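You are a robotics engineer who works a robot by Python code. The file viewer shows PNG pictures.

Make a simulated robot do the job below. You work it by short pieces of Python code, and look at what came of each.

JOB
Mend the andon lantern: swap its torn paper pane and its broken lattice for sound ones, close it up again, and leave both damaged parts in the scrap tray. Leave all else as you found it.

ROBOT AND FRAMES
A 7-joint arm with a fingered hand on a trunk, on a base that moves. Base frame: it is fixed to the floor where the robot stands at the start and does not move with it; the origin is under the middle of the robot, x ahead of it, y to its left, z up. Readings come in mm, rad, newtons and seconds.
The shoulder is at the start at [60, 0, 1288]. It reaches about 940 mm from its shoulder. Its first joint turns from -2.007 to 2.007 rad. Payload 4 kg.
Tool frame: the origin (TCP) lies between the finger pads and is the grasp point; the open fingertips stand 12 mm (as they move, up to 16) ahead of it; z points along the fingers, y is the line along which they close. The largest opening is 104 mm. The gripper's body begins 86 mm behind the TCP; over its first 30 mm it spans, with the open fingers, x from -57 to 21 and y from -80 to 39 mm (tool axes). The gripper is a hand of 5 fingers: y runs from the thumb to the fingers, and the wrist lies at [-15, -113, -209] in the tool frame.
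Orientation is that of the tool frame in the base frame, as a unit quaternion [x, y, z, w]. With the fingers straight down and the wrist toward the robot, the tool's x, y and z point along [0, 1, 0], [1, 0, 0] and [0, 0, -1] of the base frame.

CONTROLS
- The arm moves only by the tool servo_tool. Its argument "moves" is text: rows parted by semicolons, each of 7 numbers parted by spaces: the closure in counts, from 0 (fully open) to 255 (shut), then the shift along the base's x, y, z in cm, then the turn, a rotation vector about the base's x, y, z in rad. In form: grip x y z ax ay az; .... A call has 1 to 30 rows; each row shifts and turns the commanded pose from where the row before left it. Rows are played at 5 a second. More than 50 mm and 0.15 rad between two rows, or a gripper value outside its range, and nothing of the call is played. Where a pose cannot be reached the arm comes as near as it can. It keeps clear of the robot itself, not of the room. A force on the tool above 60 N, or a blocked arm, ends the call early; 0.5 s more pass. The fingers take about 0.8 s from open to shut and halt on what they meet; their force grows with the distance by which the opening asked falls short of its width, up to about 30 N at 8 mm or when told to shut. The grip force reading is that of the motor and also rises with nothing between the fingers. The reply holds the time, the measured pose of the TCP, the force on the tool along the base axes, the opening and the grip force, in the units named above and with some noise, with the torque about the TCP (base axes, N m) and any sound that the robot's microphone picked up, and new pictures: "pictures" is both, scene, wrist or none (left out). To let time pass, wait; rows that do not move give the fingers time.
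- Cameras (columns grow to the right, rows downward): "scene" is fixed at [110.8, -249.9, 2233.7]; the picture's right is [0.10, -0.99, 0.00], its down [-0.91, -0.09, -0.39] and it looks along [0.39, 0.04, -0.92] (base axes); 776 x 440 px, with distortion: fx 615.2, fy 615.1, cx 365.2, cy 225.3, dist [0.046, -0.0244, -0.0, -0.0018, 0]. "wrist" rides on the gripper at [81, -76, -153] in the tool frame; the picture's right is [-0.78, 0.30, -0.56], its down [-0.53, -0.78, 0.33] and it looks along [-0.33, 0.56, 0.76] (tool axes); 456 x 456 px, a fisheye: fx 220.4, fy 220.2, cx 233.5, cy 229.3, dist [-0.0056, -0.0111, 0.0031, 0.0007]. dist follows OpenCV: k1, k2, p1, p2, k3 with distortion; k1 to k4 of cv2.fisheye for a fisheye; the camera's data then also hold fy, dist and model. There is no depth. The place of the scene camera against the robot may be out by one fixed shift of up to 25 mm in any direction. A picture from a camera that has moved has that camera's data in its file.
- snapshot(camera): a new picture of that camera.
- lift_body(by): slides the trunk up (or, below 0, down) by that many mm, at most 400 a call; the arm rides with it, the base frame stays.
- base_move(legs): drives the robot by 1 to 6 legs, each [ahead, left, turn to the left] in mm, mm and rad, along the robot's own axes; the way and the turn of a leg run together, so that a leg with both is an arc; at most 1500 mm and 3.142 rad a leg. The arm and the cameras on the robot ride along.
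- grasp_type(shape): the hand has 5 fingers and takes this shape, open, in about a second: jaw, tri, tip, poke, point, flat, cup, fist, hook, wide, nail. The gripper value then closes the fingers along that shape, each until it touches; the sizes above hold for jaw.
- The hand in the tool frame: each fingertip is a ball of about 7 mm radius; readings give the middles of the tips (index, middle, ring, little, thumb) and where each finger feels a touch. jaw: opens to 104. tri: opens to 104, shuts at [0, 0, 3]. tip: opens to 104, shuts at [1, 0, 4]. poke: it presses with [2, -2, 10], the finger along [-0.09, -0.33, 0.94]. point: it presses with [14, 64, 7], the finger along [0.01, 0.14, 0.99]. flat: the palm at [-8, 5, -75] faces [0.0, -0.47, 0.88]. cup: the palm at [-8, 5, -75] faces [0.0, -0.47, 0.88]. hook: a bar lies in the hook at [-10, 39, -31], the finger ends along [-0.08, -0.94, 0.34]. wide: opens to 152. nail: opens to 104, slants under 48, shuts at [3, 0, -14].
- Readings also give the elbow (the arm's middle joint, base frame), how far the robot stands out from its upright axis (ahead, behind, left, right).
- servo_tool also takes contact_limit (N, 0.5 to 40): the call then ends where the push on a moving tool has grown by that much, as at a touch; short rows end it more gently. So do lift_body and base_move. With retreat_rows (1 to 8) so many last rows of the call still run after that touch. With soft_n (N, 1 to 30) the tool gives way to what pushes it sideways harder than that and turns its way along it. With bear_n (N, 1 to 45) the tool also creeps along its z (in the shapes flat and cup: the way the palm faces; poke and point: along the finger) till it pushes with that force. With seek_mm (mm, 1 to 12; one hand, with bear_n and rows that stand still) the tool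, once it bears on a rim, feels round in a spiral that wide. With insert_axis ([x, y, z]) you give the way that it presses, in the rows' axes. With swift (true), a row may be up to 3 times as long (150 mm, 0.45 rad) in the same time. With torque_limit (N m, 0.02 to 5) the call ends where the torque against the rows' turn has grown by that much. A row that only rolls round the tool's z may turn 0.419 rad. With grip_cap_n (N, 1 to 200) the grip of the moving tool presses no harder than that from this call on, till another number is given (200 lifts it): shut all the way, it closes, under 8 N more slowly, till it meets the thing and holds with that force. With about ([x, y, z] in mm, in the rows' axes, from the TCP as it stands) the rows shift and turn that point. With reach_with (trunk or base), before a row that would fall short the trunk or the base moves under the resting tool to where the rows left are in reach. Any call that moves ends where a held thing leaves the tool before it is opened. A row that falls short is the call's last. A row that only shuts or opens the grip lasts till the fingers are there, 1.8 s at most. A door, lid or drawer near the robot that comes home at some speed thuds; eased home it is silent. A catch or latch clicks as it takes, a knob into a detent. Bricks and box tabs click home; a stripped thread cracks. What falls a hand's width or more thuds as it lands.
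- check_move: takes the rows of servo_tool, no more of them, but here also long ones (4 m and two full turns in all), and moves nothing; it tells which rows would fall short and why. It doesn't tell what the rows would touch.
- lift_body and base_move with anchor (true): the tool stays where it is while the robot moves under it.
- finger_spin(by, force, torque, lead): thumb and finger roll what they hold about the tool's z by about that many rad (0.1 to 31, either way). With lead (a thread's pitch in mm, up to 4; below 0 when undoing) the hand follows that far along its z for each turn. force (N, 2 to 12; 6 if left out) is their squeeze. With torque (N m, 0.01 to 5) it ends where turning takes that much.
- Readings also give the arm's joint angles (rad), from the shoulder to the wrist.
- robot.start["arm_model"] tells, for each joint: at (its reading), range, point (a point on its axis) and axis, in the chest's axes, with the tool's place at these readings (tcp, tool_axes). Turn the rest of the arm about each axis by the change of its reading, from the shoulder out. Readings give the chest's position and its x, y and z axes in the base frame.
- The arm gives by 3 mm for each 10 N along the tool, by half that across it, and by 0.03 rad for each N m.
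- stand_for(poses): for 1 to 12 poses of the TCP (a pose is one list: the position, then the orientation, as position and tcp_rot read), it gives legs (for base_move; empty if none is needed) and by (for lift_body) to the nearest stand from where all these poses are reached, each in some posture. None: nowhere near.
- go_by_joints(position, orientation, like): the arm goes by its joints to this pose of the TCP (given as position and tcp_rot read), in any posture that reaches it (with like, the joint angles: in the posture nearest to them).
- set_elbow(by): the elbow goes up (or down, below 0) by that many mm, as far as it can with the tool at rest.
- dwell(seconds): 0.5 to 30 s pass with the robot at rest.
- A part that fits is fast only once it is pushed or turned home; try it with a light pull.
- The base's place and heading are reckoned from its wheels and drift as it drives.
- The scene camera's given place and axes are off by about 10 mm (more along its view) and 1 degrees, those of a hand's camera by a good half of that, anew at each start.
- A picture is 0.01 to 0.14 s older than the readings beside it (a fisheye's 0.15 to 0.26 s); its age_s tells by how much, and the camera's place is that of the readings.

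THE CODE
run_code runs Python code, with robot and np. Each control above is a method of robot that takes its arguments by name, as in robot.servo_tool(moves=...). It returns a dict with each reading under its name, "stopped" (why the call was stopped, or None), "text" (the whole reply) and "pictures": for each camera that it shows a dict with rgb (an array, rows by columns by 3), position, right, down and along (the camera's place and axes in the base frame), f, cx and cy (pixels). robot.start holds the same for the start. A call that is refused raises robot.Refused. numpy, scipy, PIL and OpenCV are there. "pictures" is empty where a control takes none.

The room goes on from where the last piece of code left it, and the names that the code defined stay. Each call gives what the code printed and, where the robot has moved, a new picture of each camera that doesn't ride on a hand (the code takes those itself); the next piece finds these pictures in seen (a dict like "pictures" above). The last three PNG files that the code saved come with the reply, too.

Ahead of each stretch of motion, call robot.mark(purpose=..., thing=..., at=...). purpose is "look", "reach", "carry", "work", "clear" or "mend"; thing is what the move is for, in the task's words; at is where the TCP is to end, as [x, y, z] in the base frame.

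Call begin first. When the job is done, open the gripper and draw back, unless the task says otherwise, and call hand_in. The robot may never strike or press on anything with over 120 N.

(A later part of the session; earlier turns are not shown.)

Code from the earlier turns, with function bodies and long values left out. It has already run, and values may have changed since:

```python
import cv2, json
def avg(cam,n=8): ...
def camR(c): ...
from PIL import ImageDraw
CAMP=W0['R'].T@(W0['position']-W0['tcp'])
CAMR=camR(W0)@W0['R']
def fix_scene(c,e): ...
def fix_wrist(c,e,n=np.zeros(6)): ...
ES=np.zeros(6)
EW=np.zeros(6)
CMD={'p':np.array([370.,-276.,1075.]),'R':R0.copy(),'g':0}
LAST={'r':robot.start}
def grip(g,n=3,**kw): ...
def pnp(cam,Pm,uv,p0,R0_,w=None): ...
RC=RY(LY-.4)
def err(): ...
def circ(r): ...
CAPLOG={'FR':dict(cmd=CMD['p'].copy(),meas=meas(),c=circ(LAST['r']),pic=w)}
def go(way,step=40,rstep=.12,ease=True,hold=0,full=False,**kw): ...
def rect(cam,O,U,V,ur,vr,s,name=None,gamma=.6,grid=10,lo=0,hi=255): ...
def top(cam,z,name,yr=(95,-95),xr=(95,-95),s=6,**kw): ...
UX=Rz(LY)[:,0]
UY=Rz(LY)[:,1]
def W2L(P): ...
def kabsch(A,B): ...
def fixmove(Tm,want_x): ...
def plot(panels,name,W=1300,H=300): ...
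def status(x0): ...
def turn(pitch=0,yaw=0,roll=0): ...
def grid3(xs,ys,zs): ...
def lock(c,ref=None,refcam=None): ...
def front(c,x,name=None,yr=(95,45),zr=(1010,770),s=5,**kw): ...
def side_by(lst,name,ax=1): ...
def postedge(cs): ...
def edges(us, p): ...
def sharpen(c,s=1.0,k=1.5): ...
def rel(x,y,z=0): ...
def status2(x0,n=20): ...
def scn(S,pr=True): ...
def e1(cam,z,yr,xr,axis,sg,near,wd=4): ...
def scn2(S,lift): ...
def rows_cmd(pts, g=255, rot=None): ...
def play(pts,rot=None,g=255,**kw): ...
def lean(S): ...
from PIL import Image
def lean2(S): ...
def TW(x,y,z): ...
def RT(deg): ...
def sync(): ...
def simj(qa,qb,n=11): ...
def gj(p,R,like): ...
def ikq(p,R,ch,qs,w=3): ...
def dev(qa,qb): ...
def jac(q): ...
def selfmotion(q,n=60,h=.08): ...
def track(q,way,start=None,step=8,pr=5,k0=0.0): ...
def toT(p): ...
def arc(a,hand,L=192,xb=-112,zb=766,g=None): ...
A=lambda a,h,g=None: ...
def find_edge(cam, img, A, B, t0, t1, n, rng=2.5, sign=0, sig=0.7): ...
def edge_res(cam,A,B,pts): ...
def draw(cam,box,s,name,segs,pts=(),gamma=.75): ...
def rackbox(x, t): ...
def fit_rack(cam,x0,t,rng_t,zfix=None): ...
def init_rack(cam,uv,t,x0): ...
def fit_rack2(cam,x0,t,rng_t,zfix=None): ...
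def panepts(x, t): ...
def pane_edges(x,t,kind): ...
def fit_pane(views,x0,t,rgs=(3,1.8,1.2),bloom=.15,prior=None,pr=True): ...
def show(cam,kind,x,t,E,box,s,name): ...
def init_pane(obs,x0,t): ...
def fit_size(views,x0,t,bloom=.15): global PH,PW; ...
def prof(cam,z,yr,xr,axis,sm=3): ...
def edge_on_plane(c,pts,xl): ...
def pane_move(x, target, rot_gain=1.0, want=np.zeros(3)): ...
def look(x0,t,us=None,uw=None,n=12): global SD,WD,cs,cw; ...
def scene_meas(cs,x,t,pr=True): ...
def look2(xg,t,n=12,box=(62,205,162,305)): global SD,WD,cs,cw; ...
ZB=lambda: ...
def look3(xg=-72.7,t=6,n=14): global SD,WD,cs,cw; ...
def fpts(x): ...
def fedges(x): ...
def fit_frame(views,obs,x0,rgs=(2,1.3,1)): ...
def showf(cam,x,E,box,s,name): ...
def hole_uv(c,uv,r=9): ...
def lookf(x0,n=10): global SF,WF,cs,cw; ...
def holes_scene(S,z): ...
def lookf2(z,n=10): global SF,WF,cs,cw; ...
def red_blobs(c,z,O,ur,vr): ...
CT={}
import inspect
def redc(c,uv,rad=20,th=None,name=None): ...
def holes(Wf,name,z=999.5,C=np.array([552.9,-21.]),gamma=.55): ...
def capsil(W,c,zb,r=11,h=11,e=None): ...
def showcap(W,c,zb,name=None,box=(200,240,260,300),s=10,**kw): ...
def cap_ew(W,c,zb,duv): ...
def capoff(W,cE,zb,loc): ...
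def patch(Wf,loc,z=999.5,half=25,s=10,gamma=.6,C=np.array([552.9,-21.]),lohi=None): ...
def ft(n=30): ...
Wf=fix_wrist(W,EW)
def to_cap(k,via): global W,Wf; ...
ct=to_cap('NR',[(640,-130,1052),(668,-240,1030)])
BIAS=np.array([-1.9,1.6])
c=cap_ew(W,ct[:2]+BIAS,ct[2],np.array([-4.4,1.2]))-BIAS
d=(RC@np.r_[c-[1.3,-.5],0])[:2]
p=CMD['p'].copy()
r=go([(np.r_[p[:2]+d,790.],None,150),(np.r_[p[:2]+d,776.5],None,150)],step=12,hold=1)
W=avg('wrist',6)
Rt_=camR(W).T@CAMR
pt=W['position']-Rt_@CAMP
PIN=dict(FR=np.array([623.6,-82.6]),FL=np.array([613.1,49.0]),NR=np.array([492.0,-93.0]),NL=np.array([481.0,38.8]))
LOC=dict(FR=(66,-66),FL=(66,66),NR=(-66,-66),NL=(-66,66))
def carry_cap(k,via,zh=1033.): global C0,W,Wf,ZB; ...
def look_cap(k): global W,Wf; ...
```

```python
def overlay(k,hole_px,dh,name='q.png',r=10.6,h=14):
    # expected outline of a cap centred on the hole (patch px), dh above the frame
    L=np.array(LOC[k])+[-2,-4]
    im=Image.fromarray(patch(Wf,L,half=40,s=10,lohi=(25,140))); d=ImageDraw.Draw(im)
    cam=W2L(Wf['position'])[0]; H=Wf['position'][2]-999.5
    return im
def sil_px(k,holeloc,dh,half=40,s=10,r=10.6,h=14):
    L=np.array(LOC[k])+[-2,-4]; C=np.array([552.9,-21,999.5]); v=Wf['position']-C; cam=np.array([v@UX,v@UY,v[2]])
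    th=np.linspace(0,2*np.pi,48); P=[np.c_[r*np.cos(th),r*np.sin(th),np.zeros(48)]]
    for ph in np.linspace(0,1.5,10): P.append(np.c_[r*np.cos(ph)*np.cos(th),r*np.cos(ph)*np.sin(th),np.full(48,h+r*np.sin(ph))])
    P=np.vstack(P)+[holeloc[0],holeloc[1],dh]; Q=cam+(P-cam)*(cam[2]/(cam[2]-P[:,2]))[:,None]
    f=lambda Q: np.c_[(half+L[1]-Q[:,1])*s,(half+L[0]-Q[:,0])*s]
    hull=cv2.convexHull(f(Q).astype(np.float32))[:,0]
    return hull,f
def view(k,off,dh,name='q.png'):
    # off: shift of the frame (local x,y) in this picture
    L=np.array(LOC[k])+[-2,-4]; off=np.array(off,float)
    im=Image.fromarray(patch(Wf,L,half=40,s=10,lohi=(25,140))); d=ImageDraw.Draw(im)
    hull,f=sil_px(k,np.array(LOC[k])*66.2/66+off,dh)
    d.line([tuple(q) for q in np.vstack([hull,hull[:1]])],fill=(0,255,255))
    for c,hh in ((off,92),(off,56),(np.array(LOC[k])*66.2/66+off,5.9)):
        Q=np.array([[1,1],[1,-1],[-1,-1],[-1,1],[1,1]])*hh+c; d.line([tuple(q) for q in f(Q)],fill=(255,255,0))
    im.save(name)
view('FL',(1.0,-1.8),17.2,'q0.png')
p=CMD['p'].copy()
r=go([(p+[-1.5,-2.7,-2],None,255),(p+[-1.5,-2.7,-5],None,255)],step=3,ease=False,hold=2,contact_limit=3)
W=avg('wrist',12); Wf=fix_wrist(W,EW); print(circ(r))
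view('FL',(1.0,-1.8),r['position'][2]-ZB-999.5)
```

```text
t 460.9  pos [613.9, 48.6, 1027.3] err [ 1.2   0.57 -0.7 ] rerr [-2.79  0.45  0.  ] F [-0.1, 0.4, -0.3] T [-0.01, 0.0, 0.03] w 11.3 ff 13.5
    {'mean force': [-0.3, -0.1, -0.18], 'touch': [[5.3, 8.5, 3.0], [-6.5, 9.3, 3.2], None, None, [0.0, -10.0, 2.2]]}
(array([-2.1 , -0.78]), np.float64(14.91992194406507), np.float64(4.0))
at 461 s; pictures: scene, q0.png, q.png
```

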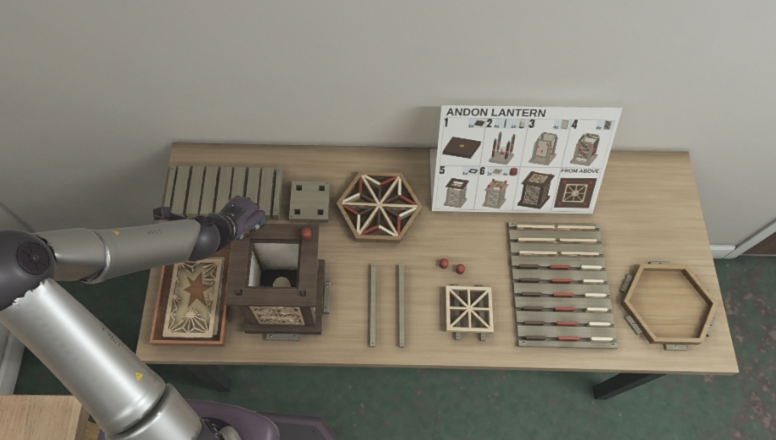

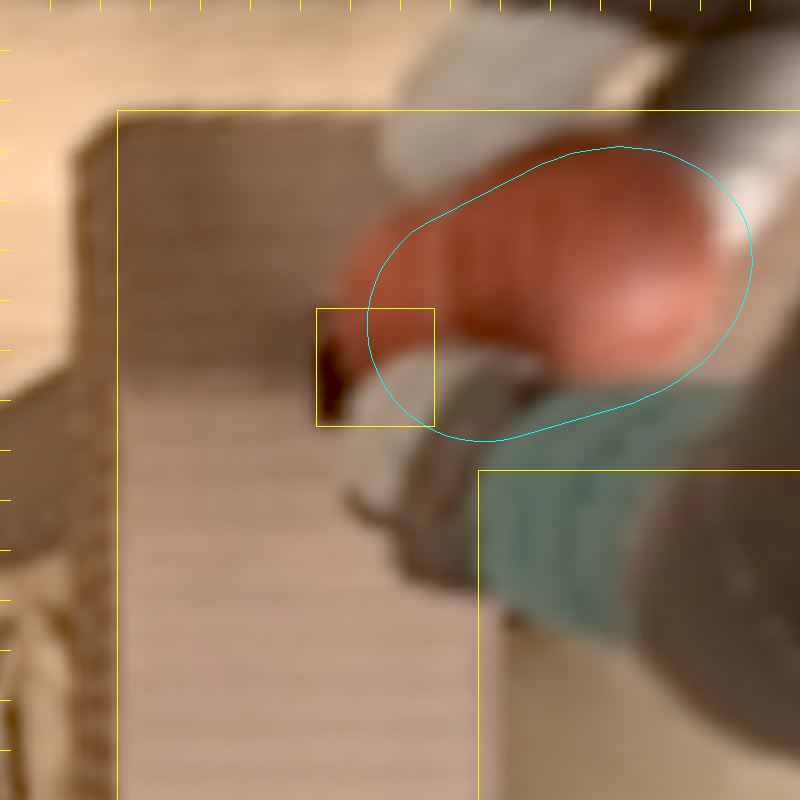

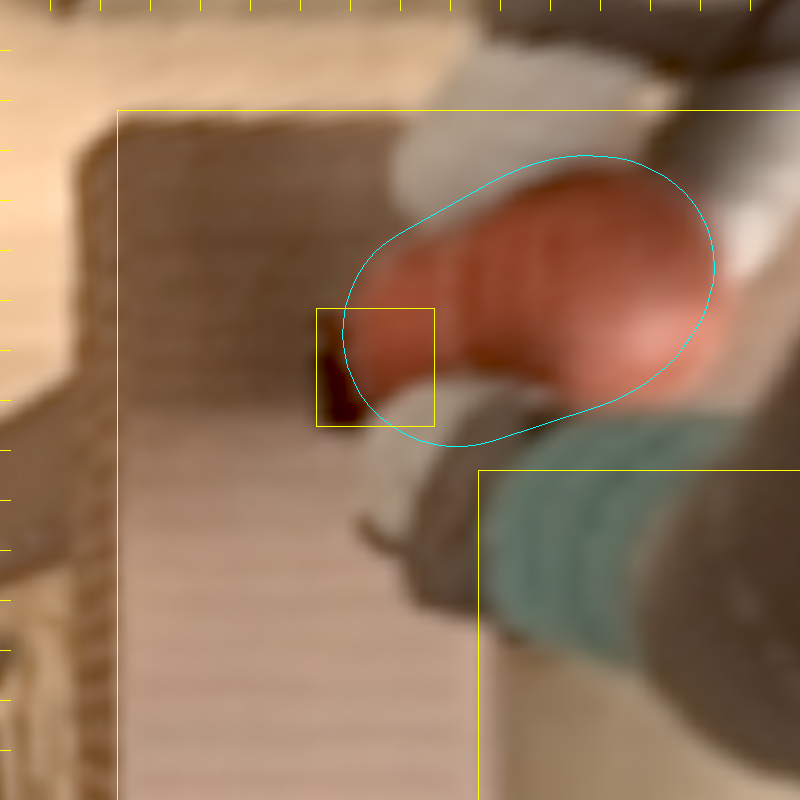

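```python
def press_cap(k,dxy=(0,0)):
    global W,Wf
    p=CMD['p'].copy(); q=p[:2]+dxy; zs=999.5+ZB
    robot.mark(purpose="work",thing="red cap pressed onto its pin",at=[*q.round(0).tolist(),round(zs)])
    r=go([(np.r_[q,p[2]-1.5],None,255),(np.r_[q,zs+4],None,255)],step=2,ease=False,contact_limit=4)
    if r['stopped']: return r
    r=go([(np.r_[q,zs-4.5],None,255)],step=1.4,ease=False,contact_limit=11,hold=1)
    print('heard',r.get('heard'),circ(r)); return r
r=press_cap('FL',(.5,.4))
W=avg('wrist',8); Wf=fix_wrist(W,EW); view('FL',(1.0,-1.8),0)
```

```text
t 462.6  pos [614.5, 49.4, 1017.8] err [ 1.3   0.97 -0.2 ] rerr [-4.41 -0.72  0.  ] F [0.3, -0.5, -0.1] T [-0.02, -0.03, 0.01] w 10.5 ff 14.3
    {'touch': [[4.5, 7.4, 3.2], [-6.9, 9.6, 2.5], None, None, [-1.6, -9.7, 2.8]]}
t 464.3  pos [615.1, 48.6, 1013.7] err [1.9  0.17 4.2 ] rerr [-5.32 -6.3   1.62] F [-0.2, -0.2, 9.5] T [-0.03, -0.06, -0.03] w 11.0 ff 14.2
    {'touch': [[5.5, 7.3, 3.9], [-6.1, 9.0, 7.1], None, None, [-0.7, -10.0, 1.8]], 'heard': 'snap'}
heard snap (array([-1.61, -0.41]), np.float64(14.512705499893665), np.float64(3.4666666666666663))
at 464 s; pictures: scene, q.png
```

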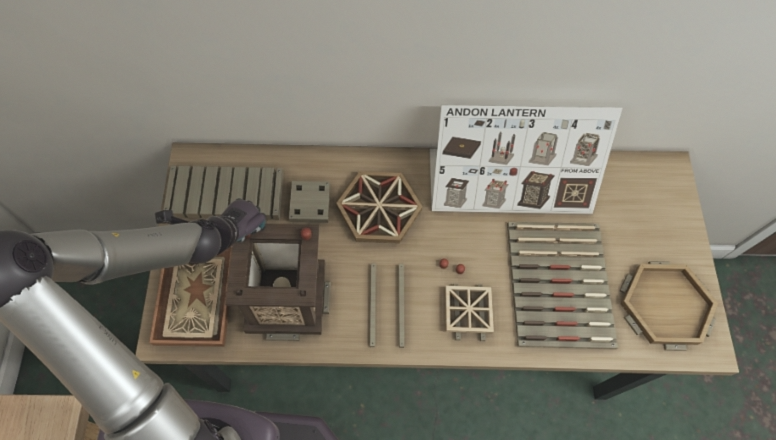

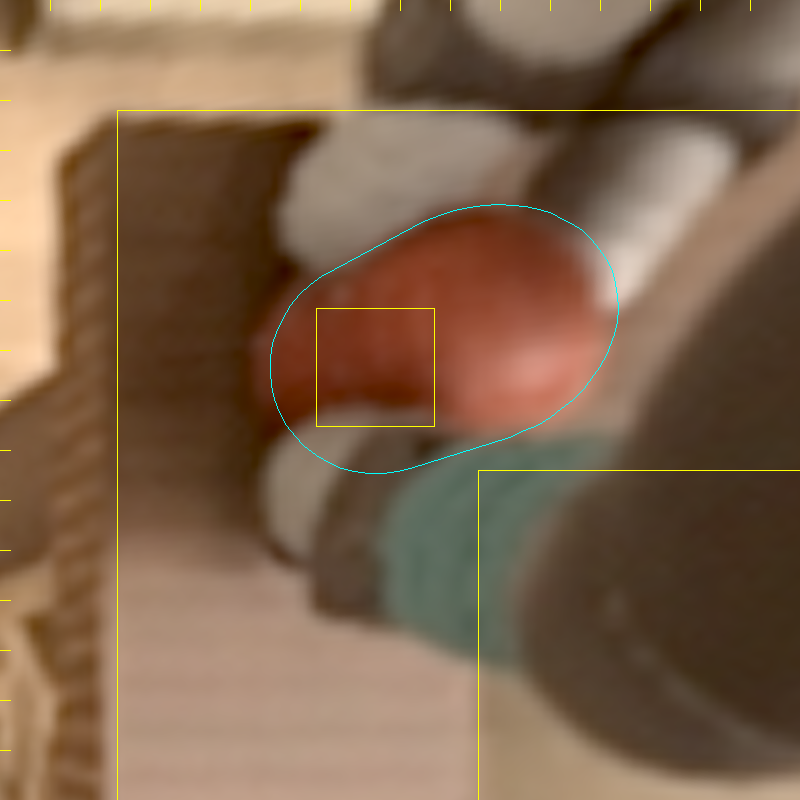

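```python
def release_cap():
    p=CMD['p'].copy()
    robot.mark(purpose="clear",thing="red cap",at=[*p[:2].round(0).tolist(),1050])
    r=go([(p+[0,0,3],None,200),(p+[0,0,5],None,160),(p+[0,0,7],None,150),(p+[0,0,12],None,150),(np.r_[p[:2],1035],None,150)],step=14,ease=False)
    return p
def to_cap(k,via):
    t=CT[k]
    robot.mark(purpose="reach",thing="red cap",at=[*t.round(0).tolist(),776])
    a=t+[-2.3,.3]
    r=go([(np.array(v,float),None,150) for v in via]+[(np.r_[a+[-2,8],900.],None,150),(np.r_[a,835.],None,150),(np.r_[a,797.],None,150)],step=42,hold=1)
    global W,Wf
    W=avg('wrist',6); Wf=fix_wrist(W,EW)
    showcap(W,BIAS+[1.5,0],r['position'][2]-761,'c.png',box=(180,235,260,305),s=11)
    return r
p=release_cap()
r=to_cap('FL',[(p[0],p[1]-3,1052),(622,-10,1060),(640,-130,1060),(664,-260,1030)])
```

```text
t 465.3  pos [614.3, 48.9, 1034.7] err [ 1.1   0.47 -0.3 ] rerr [-4.41 -0.72  0.  ] F [0.2, 0.3, -0.5] T [0.01, 0.0, 0.03] w 40.2 ff 0.1
    {'heard': 'pop'}
t 470.0  pos [678.1, -408.2, 794.6] err [ 1.17 -0.44 -2.4 ] rerr [-1.62 -1.17  0.  ] F [0.2, 0.0, 0.0] T [0.01, 0.04, 0.0] w 43.2 ff 0.1
at 470 s; pictures: scene, c.png
```

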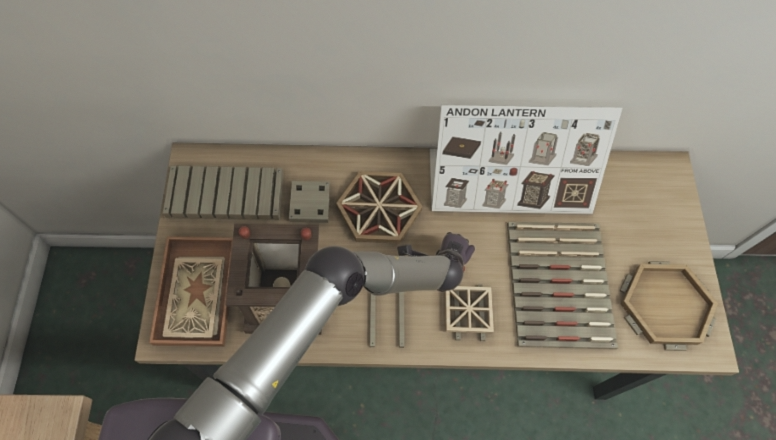

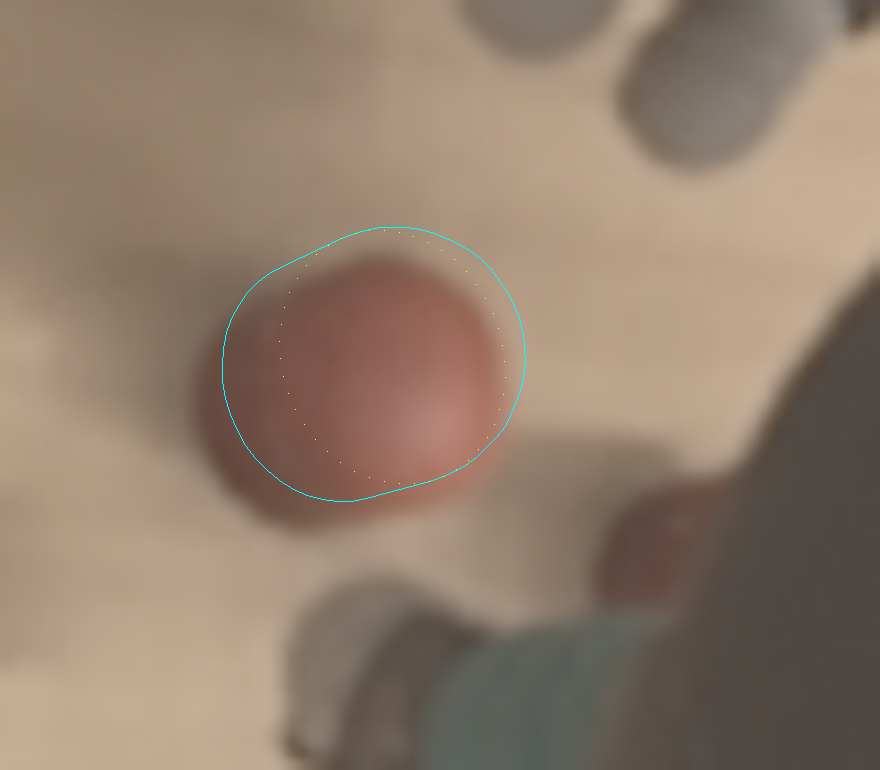

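```python
def down_cap(duv,want=(2.3,-.5)):
    zb=LAST['r']['position'][2]-761
    c=cap_ew(W,BIAS+[1.5,0],zb,np.array(duv))-BIAS
    d=(RC@np.r_[c-want,0])[:2]; print(c,d)
    p=CMD['p'].copy()
    return go([(np.r_[p[:2]+d,790.],None,150),(np.r_[p[:2]+d,776.5],None,150)],step=12)
def carry_cap(k,via,zh=1030.):
    global W,Wf,ZB,C0
    r=grip(255,4,grip_cap_n=14); C0=circ(r)[0]; ZB=r['position'][2]-761; print(circ(r),ZB)
    assert sum(t is not None for t in r['touch'])>=2 and abs(C0).max()<7
    tgt=PIN[k]-(RC@np.r_[C0,0])[:2]+[-1,-2.2]
    robot.mark(purpose="carry",thing="red cap",at=[*tgt.round(0).tolist(),1014])
    p=CMD['p'].copy()
    r=go([(p+[0,0,30],None,255),(p+[-8,10,125],None,255)]+[(np.array(v,float),None,255) for v in via]+[(np.r_[tgt,1048.],None,255),(np.r_[tgt,zh],None,255)],step=42,hold=1)
    print(circ(r)); C0=(C0+circ(r)[0])/2
    W=avg('wrist',12); Wf=fix_wrist(W,EW); view(k,(0,-1),r['position'][2]-ZB-999.5)
down_cap((-2.3,2.6))
carry_cap('NR',[(590,-255,1030),(520,-140,1056)])
```

```text
[ 2.69 -3.54] [-2.77  1.33]
t 470.9  pos [673.4, -407.0, 776.0] err [-0.76 -0.57 -0.5 ] rerr [-1.62 -1.17  0.  ] F [-0.8, 0.4, 0.0] T [0.0, -0.04, 0.04] w 43.2 ff 0.0
t 473.2  pos [673.4, -406.9, 775.8] err [-0.76 -0.47 -0.7 ] rerr [-4.41 -0.72  0.  ] F [-0.1, 0.4, 0.4] T [0.01, -0.01, -0.04] w 13.9 ff 10.1
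    {'mean force': [-0.1, 0.11, -0.01], 'touch': [[5.9, 11.8, 3.4], [-5.3, 10.1, 2.8], None, None, [1.0, -9.3, 2.1]]}
   tips [[7.9, 14.5, 3.5], [-8.2, 13.1, 3.7], [-25.2, -6.8, -62.0], [-36.0, -6.8, -67.0], [0.6, -15.3, 3.0]]
(array([1.02, 0.39]), np.float64(15.69775827808015), np.float64(3.4)) 14.799999999999955
t 477.2  pos [490.4, -93.3, 1030.1] err [0.09 2.74 0.1 ] rerr [-4.41 -0.72  0.  ] F [0.4, -0.3, -0.7] T [0.01, 0.01, -0.03] w 13.2 ff 9.9
    {'touch': [[6.7, 11.0, 2.4], [-6.7, 8.7, 3.6], None, None, [1.7, -9.2, 1.1]]}
(array([2.27, 0.69]), np.float64(15.540885974376812), np.float64(3.3666666666666667))
at 477 s; pictures: scene, q.png
```

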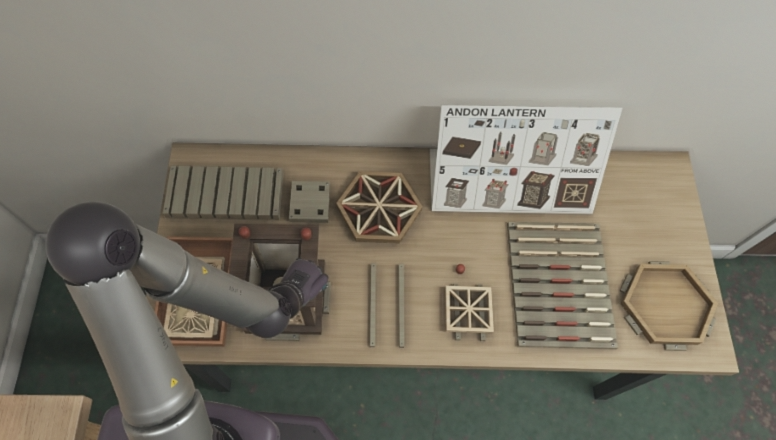

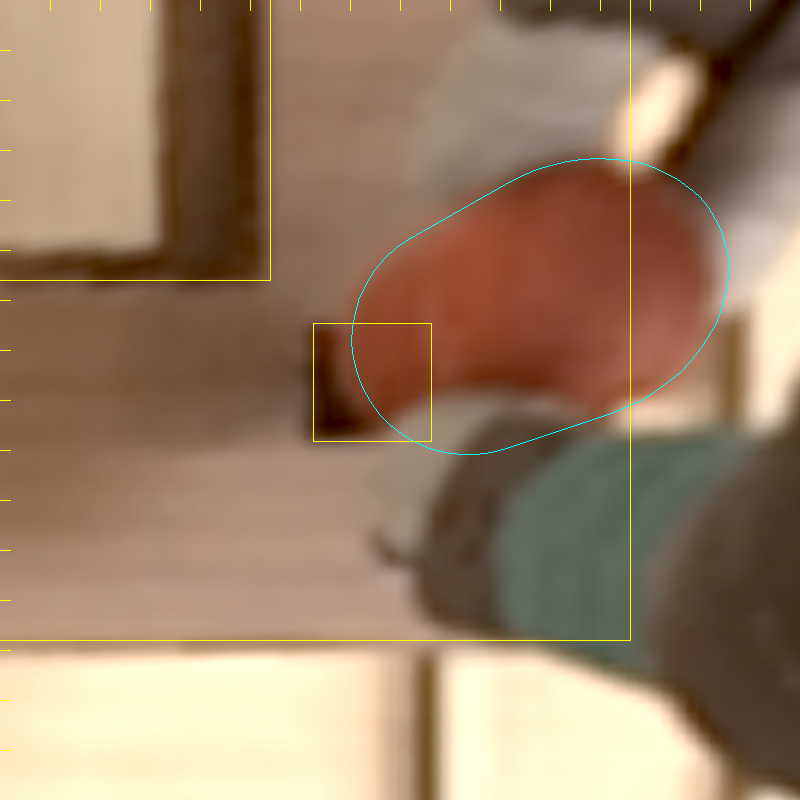

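```python
r=press_cap('NR',(0,-.5))
W=avg('wrist',8); Wf=fix_wrist(W,EW); view('NR',(0,-.5),0)
```

```text
t 478.9  pos [490.9, -95.6, 1018.2] err [ 0.59  0.94 -0.1 ] rerr [-4.41 -0.72  0.  ] F [-0.3, 0.7, 0.0] T [0.03, 0.0, 0.0] w 13.2 ff 9.8
    {'touch': [[7.6, 10.9, 1.4], [-5.9, 8.8, 1.3], None, None, [1.3, -8.7, 2.3]]}
t 480.8  pos [492.9, -96.6, 1012.7] err [ 2.59 -0.06  2.9 ] rerr [-6.49 -4.68 -2.79] F [-0.4, 0.2, 8.8] T [-0.02, -0.07, 0.01] w 13.9 ff 13.7
    {'touch': [[5.7, 9.6, 2.8], [-4.7, 9.2, 5.2], None, None, [0.0, -9.9, 2.3]], 'heard': 'snap'}
heard snap (array([ 0.71, -0.05]), np.float64(14.651278281290038), np.float64(3.266666666666667))
at 481 s; pictures: scene, q.png
```

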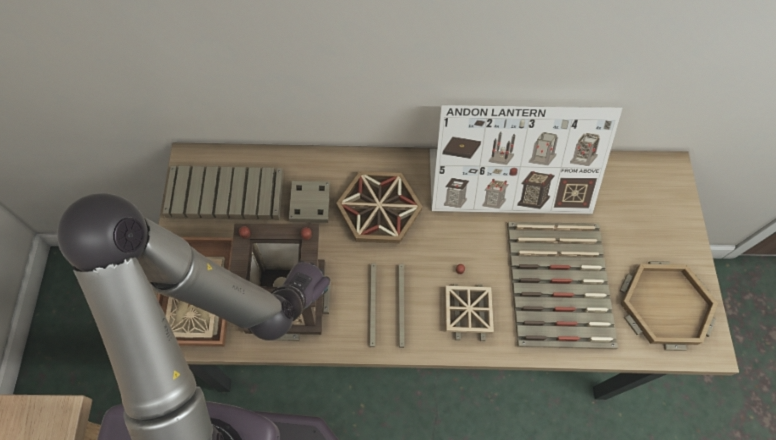

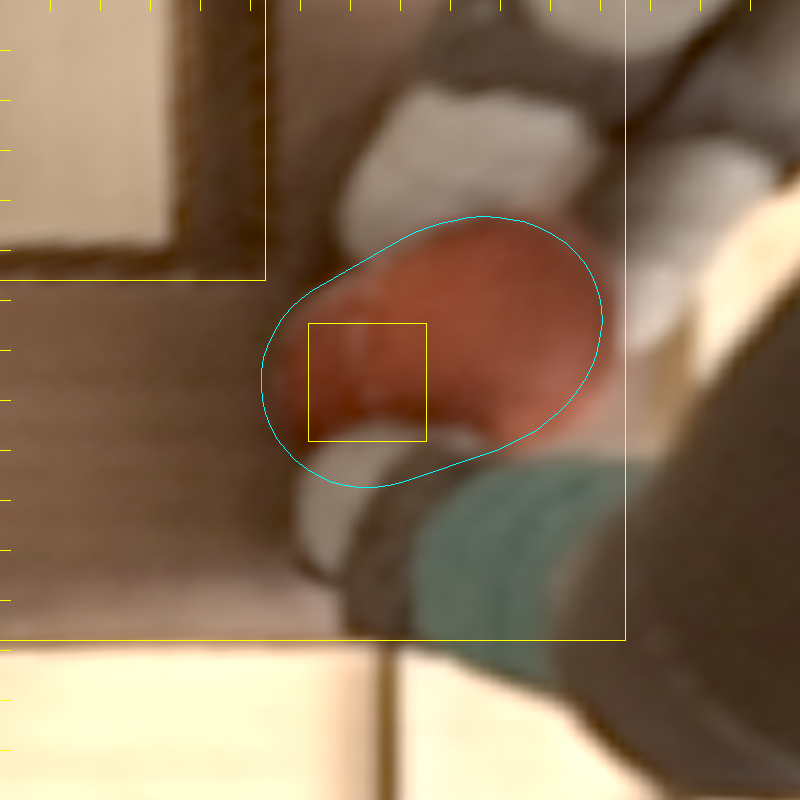

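```python
def release_cap():
    p=CMD['p'].copy()
    robot.mark(purpose="clear",thing="red cap",at=[*p[:2].round(0).tolist(),1050])
    r=go([(p+[0,0,2],None,150)],step=5,ease=False,hold=3)
    assert r['grip_width']>30
    return p
p=release_cap()
r=to_cap('NL',[(p[0],p[1],1030),(p[0]+4,p[1]-8,1050),(530,-160,1056),(600,-290,1030)])
```

```text
t 482.2  pos [490.5, -97.6, 1012.0] err [ 0.19 -1.06  0.2 ] rerr [-4.87 -3.51  0.  ] F [0.6, 0.2, 1.1] T [0.02, -0.03, -0.03] w 45.5 ff 0.1
    {'mean force': [0.28, 0.11, 2.39], 'touch': [[12.5, 29.7, 11.7], None, None, None, None]}
t 486.8  pos [663.2, -449.3, 796.1] err [ 0.72 -0.32 -0.9 ] rerr [-4.41 -0.72  0.  ] F [-0.2, -0.1, 0.2] T [-0.04, 0.03, 0.01] w 43.5 ff 0.2
at 487 s; pictures: scene, c.png
```

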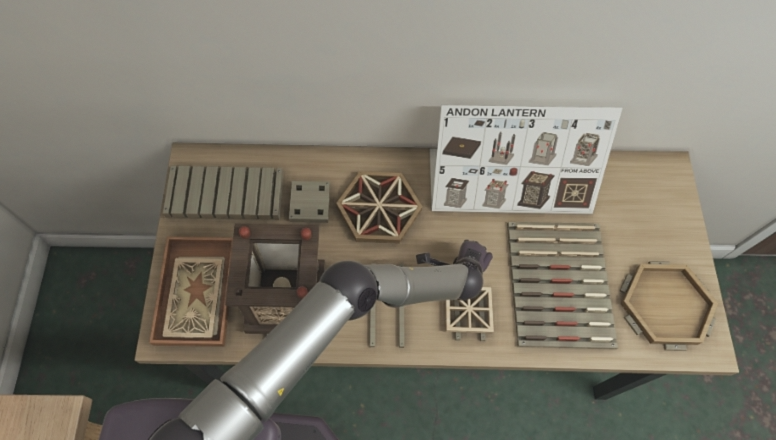

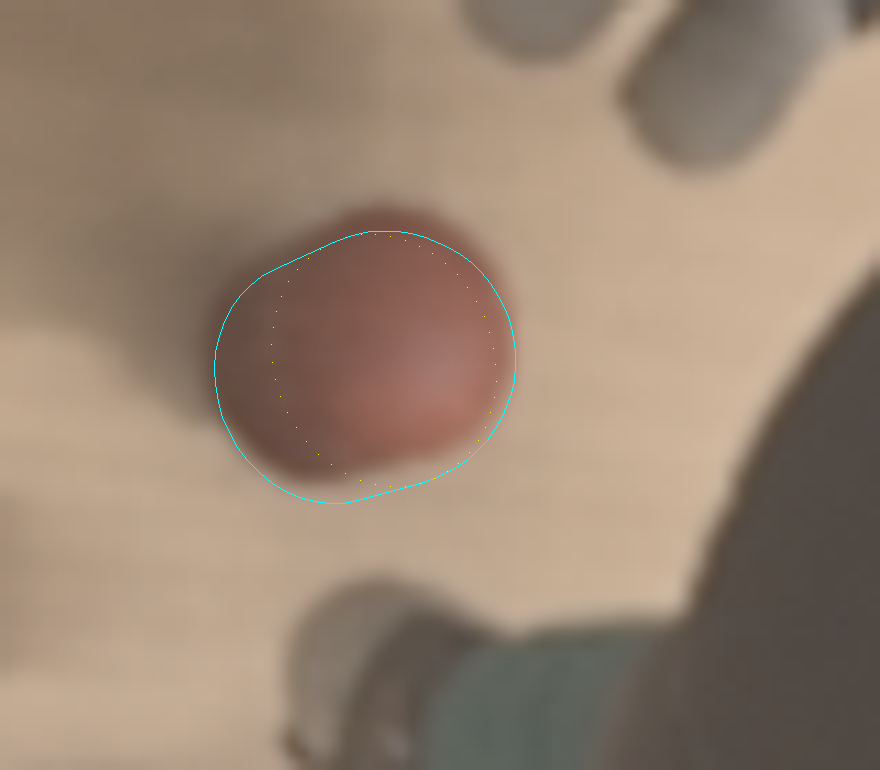

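```python
down_cap((-.2,-2.0),want=(2.0,0))
carry_cap('NL',[(590,-280,1030),(530,-150,1062),(490,-20,1062)])
```

```text
[2.47 1.7 ] [ 1.76 -0.1 ]
t 487.7  pos [664.7, -449.5, 775.6] err [ 0.46 -0.42 -0.9 ] rerr [-3.24 -2.34  0.  ] F [0.6, 1.1, 0.5] T [0.02, 0.02, 0.01] w 43.5 ff 0.2
t 489.9  pos [664.7, -449.5, 775.5] err [ 0.46 -0.42 -1.  ] rerr [-3.24 -2.34  0.  ] F [-0.2, -0.4, 0.1] T [0.0, 0.02, 0.0] w 13.8 ff 10.1
    {'mean force': [0.12, -0.08, 0.1], 'touch': [[6.1, 8.9, 2.8], [-6.0, 11.0, 2.5], None, None, [-1.3, -9.4, 2.6]]}
   tips [[8.7, 12.1, 3.7], [-8.3, 14.5, 3.6], [-24.8, -6.6, -61.1], [-35.2, -8.6, -67.2], [0.2, -14.7, 3.7]]
(array([-1.59,  0.62]), np.float64(15.420219566294977), np.float64(3.6666666666666665)) 14.5
t 495.1  pos [481.3, 37.4, 1027.4] err [ 1.38 -0.9  -2.6 ] rerr [-4.41 -0.72  0.  ] F [-0.1, -0.3, 0.0] T [-0.02, 0.02, -0.02] w 13.2 ff 9.4
    {'touch': [[6.0, 9.2, 3.3], [-5.6, 10.6, 5.9], None, None, [0.1, -9.4, 1.8]]}
(array([-2.48,  0.07]), np.float64(15.699465866078729), np.float64(3.1))
at 495 s; pictures: scene, q.png
```

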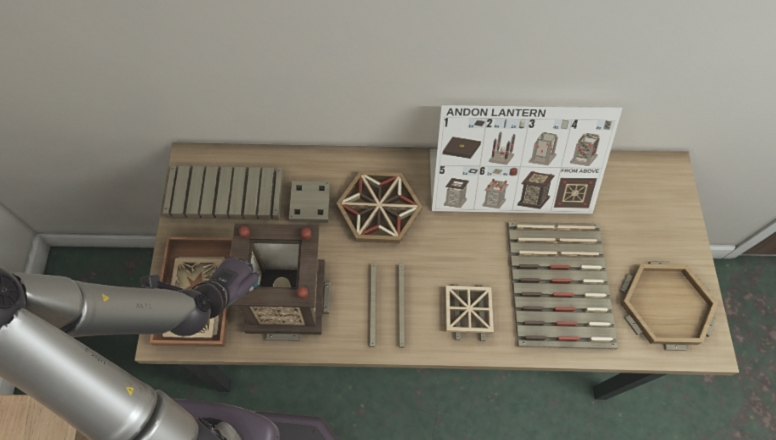

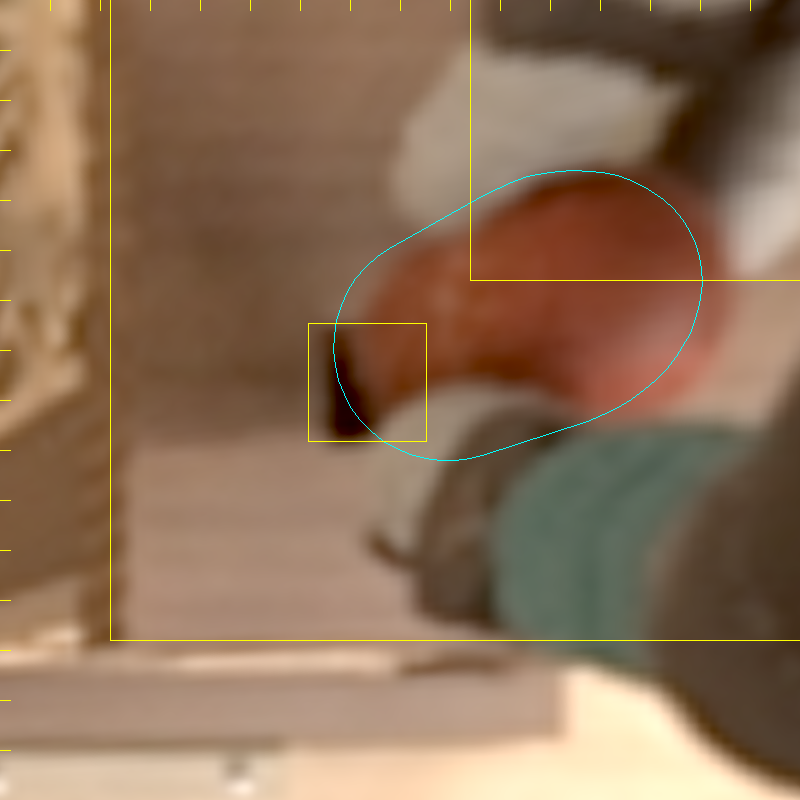

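```python
r=press_cap('NL',(-.3,.7))
W=avg('wrist',8); Wf=fix_wrist(W,EW); view('NL',(0,-2),0)
```

```text
t 497.1  pos [480.1, 39.0, 1017.5] err [ 0.48 -0.   -0.5 ] rerr [-6.04 -1.89  0.  ] F [0.5, -0.2, -0.7] T [0.01, 0.0, -0.01] w 13.2 ff 9.3
    {'touch': [[6.1, 8.9, 3.1], [-6.5, 11.0, 5.5], None, None, [0.0, -9.0, 1.7]]}
t 498.8  pos [478.8, 38.8, 1013.6] err [-0.82 -0.2   4.1 ] rerr [-6.49 -4.68 -2.79] F [1.2, 0.5, 9.5] T [-0.06, -0.08, -0.02] w 13.3 ff 14.1
    {'touch': [[6.3, 8.0, 2.9], [-5.2, 11.1, 8.3], None, None, [0.0, -9.2, 1.2]], 'heard': 'snap'}
heard snap (array([-2.38,  0.6 ]), np.float64(15.260180592833027), np.float64(3.033333333333333))
at 499 s; pictures: scene, q.png
```

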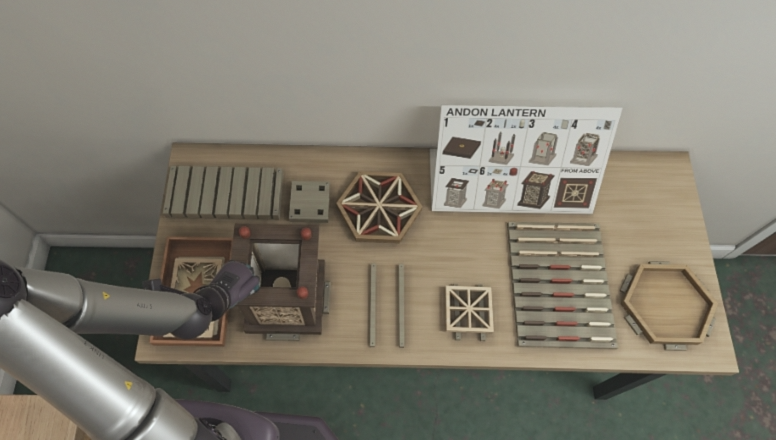

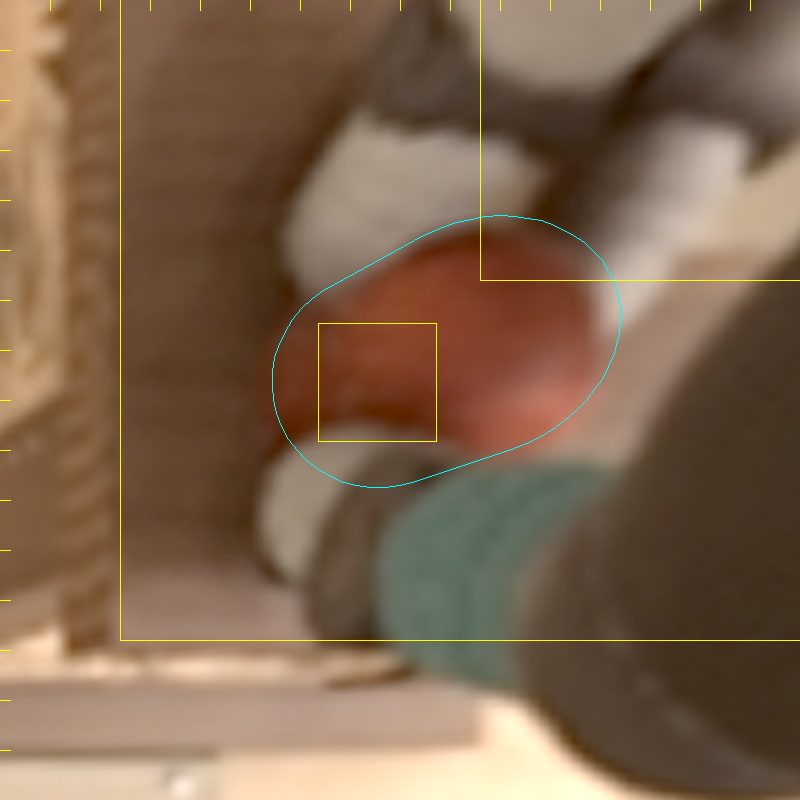

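```python
p=release_cap()
robot.mark(purpose="mend",thing="far left red cap, pressed home again",at=[612,47,1031])
r=go([(np.r_[p[:2],1030],None,150),(np.r_[p[:2]+[6,0],1050],None,150),(np.array([550,42,1056.]),None,230),(np.array([603,46,1054.]),None,255),(np.array([611,46.5,1044.]),None,255)],step=28,hold=3)
print(r['fingertips'],circ(r))
W=avg('wrist',8); Wf=fix_wrist(W,EW); view('FL',(0.5,-1.5),0)
```

```text
t 500.2  pos [480.9, 37.3, 1011.3] err [ 1.28 -1.7  -0.2 ] rerr [-3.7  -5.13  0.  ] F [0.2, -0.3, 1.3] T [-0.01, -0.08, -0.02] w 46.2 ff 0.0
    {'mean force': [0.24, -0.31, 1.53], 'touch': [[12.7, 31.3, 11.4], None, None, None, None]}
t 503.3  pos [611.4, 48.2, 1043.9] err [ 0.4  1.7 -0.1] rerr [-4.41 -0.72  0.  ] F [-0.9, 0.5, -0.1] T [0.01, 0.02, 0.02] w 0.0 ff 14.0
    {'mean force': [-0.13, -0.53, 0.12]}
[[8.0, 1.9, 4.3], [-8.7, 1.9, 3.8], [-24.8, -7.2, -61.3], [-35.5, -7.1, -67.3], [-0.4, -3.6, 1.1]] (array([-0.35,  5.49]), np.float64(9.088319358403432), np.float64(3.0666666666666664))
at 503 s; pictures: scene, q.png
```

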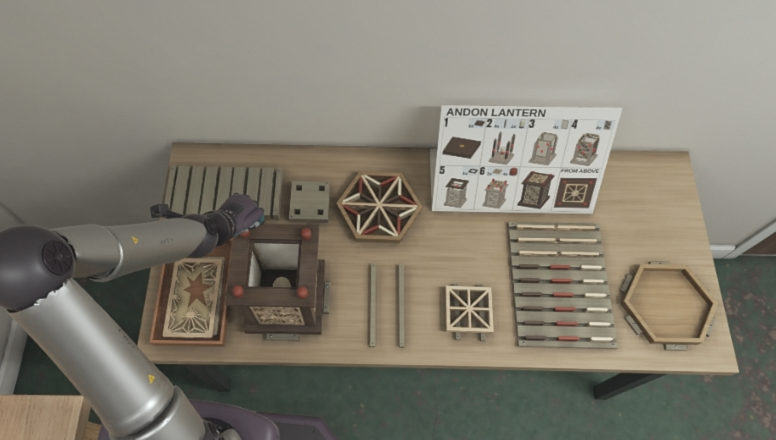

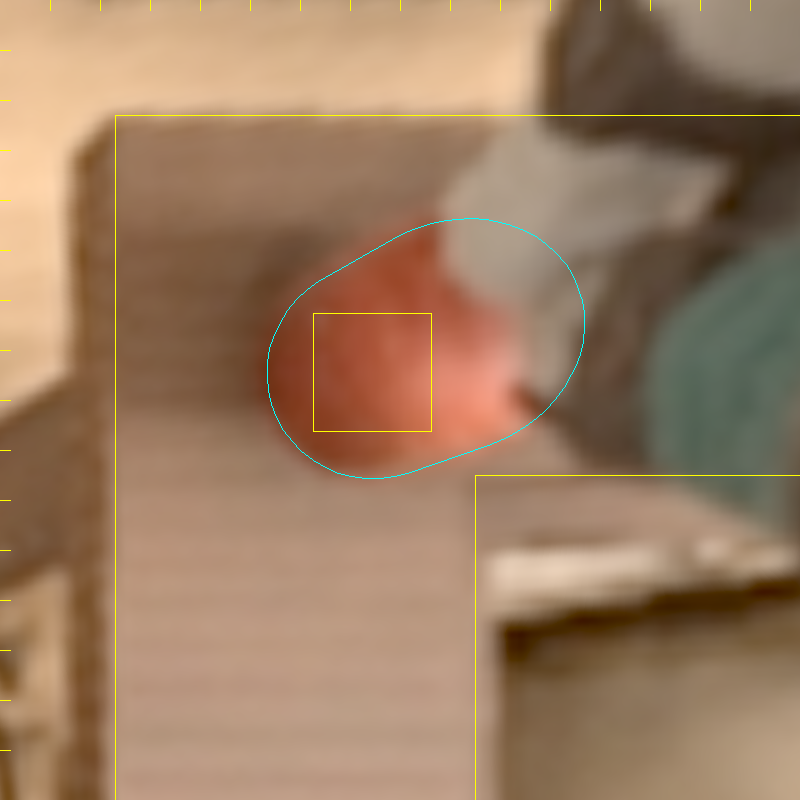

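```python
p=CMD['p'].copy()
r=go([(np.r_[p[:2]+[.5,-.3],1037],None,255)],step=4,ease=False,contact_limit=3,grip_cap_n=20)
r=go([(np.r_[CMD['p'][:2],1022],None,255)],step=1.6,ease=False,contact_limit=10)
print(r.get('heard'), r['fingertips'])
```

```text
t 504.1  pos [611.6, 46.9, 1037.9] err [0.1 0.7 0.9] rerr [-3.24 -2.34  0.  ] F [-0.2, 0.1, 0.2] T [0.01, -0.03, 0.03] w 0.0 ff 19.7
t 506.1 STOP stopped in row 8: the force on the tool changed by as much as was aske pos [613.0, 45.1, 1033.1] err [ 1.5 -1.1  0. ] rerr [-3.7  -5.13  0.  ] F [0.0, 0.1, 1.9] T [0.02, -0.03, 0.01] w 0.0 ff 20.2
    {'heard': 'snap'}
snap [[4.5, 3.4, 3.5], [-8.2, 1.2, 3.7], [-25.5, -5.1, -66.2], [-36.6, -4.3, -70.4], [-1.1, -3.5, 1.5]]
at 506 s; pictures: scene
```

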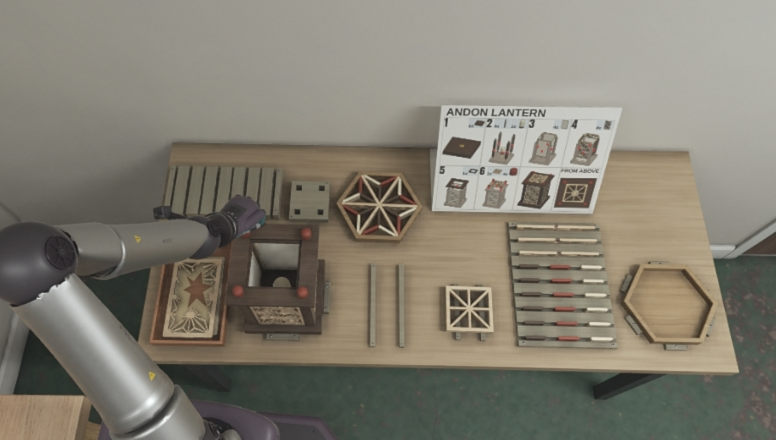

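```python
for k,v in list(globals().items()):
    if isinstance(v,np.ndarray) and v.shape==(3,3) and abs(np.linalg.det(v)-1)<1e-2:
        print(k,np.round(v.T.ravel(),3).tolist())
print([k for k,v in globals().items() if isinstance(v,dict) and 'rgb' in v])
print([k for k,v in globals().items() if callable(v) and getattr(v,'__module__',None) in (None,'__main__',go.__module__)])
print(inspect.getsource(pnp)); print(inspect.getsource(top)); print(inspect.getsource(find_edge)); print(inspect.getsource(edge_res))
S=avg('scene',12); cs=fix_scene(S,ES)
```

```text
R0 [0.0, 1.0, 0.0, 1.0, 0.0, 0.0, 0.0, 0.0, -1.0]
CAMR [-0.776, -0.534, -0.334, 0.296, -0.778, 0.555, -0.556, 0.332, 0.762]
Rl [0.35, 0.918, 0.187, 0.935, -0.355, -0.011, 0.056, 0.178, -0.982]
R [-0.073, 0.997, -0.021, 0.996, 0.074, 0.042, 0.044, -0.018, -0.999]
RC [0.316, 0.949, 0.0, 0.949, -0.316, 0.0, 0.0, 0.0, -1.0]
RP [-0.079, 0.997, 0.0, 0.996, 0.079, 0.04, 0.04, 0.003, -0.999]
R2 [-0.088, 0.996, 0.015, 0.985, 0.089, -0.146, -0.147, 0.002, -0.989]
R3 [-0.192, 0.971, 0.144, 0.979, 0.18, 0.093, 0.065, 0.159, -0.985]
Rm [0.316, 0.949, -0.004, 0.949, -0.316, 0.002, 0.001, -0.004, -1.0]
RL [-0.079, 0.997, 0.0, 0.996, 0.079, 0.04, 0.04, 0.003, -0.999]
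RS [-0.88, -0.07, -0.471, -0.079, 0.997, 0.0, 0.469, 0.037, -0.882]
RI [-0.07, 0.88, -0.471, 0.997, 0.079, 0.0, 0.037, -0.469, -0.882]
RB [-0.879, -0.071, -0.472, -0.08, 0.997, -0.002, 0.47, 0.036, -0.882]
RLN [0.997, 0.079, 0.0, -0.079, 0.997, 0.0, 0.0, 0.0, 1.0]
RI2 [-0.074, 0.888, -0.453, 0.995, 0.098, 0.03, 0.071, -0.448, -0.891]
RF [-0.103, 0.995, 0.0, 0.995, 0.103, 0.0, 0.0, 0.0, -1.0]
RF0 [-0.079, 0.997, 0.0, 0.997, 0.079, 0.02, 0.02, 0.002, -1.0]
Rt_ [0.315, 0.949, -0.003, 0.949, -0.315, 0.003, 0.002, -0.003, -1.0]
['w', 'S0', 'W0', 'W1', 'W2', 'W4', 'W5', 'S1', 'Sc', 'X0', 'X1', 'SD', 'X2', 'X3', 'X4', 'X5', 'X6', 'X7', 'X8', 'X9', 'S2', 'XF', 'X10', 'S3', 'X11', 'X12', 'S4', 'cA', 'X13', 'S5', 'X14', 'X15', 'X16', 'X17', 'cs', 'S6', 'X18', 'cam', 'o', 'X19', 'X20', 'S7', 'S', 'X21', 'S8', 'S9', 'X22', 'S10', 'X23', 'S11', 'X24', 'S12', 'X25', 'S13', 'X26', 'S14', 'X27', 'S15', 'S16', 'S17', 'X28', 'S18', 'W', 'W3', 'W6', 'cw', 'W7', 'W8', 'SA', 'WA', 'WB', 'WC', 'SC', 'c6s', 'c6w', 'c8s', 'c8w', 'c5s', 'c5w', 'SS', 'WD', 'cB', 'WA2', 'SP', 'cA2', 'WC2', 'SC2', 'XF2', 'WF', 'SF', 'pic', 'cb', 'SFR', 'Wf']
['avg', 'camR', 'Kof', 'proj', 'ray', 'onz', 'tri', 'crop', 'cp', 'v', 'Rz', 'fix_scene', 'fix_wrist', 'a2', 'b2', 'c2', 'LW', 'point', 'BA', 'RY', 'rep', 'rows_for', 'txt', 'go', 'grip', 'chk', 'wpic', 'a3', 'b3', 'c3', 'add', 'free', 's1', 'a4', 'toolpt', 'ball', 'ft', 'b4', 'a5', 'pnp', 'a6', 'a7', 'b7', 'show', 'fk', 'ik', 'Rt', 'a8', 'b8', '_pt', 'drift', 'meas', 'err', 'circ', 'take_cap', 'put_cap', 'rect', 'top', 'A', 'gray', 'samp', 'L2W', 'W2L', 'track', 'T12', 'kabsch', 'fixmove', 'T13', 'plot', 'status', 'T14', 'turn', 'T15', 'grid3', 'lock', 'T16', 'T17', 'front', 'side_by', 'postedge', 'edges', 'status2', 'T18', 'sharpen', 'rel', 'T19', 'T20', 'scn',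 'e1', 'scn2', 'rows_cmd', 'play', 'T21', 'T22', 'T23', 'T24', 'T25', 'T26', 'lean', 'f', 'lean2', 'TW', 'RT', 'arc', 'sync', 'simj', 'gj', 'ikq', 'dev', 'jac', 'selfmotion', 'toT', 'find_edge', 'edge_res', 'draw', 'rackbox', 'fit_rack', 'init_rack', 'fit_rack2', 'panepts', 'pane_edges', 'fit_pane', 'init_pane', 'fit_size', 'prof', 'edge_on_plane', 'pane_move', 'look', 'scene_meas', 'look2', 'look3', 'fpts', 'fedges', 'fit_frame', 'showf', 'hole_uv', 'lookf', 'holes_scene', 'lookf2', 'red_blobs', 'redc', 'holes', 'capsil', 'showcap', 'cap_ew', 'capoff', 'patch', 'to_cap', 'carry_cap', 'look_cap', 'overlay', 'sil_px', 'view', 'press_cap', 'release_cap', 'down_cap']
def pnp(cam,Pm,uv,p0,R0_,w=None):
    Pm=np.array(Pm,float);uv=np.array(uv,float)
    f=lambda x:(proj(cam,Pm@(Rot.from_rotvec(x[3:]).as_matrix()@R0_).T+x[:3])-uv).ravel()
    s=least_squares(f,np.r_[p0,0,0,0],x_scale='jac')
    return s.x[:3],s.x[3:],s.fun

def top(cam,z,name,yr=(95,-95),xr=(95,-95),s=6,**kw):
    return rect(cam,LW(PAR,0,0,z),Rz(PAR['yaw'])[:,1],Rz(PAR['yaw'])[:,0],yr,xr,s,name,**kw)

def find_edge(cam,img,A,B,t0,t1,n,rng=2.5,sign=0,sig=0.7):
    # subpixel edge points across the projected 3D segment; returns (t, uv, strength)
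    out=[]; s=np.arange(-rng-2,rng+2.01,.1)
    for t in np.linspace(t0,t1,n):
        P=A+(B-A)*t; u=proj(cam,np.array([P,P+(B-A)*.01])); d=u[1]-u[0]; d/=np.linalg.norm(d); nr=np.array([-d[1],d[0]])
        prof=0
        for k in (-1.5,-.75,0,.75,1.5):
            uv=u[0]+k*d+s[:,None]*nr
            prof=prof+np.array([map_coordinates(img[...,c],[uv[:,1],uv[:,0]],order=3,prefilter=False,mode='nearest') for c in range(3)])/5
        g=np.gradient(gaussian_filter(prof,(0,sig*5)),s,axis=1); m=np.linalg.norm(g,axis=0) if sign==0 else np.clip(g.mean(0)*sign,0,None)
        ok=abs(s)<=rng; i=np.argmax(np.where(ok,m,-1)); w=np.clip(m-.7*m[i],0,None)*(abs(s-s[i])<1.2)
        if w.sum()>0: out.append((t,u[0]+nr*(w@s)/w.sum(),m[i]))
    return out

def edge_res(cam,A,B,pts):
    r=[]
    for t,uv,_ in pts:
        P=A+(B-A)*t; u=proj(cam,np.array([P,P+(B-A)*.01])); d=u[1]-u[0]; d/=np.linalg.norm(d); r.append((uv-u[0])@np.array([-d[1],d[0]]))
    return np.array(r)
at 506 s; pictures: none, as the robot has not moved
```

```python
rect(cs,[558.5,-472,785.5],-UY,-UX,(-75,75),(-75,75),6,'a.png',gamma=1,grid=10,lo=40,hi=230)
rect(cs,[552.9,-21,999.5],-UY,-UX,(-110,110),(-110,110),4,'b.png',gamma=.8,grid=10,lo=20,hi=170)
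r=LAST['r']; print(r['joint angles'],r['elbow'],CMD)
```

```text
[-0.695, 0.778, -0.602, 2.046, -0.166, -0.124, 0.843] [331.5, 159.1, 1535.8] {'p': array([ 611.5,   46.2, 1033.1]), 'R': array([[ 0.32,  0.95,  0.  ],
       [ 0.95, -0.32,  0.  ],
       [ 0.  ,  0.  , -1.  ]]), 'g': 255}
at 506 s; pictures: a.png, b.png
```

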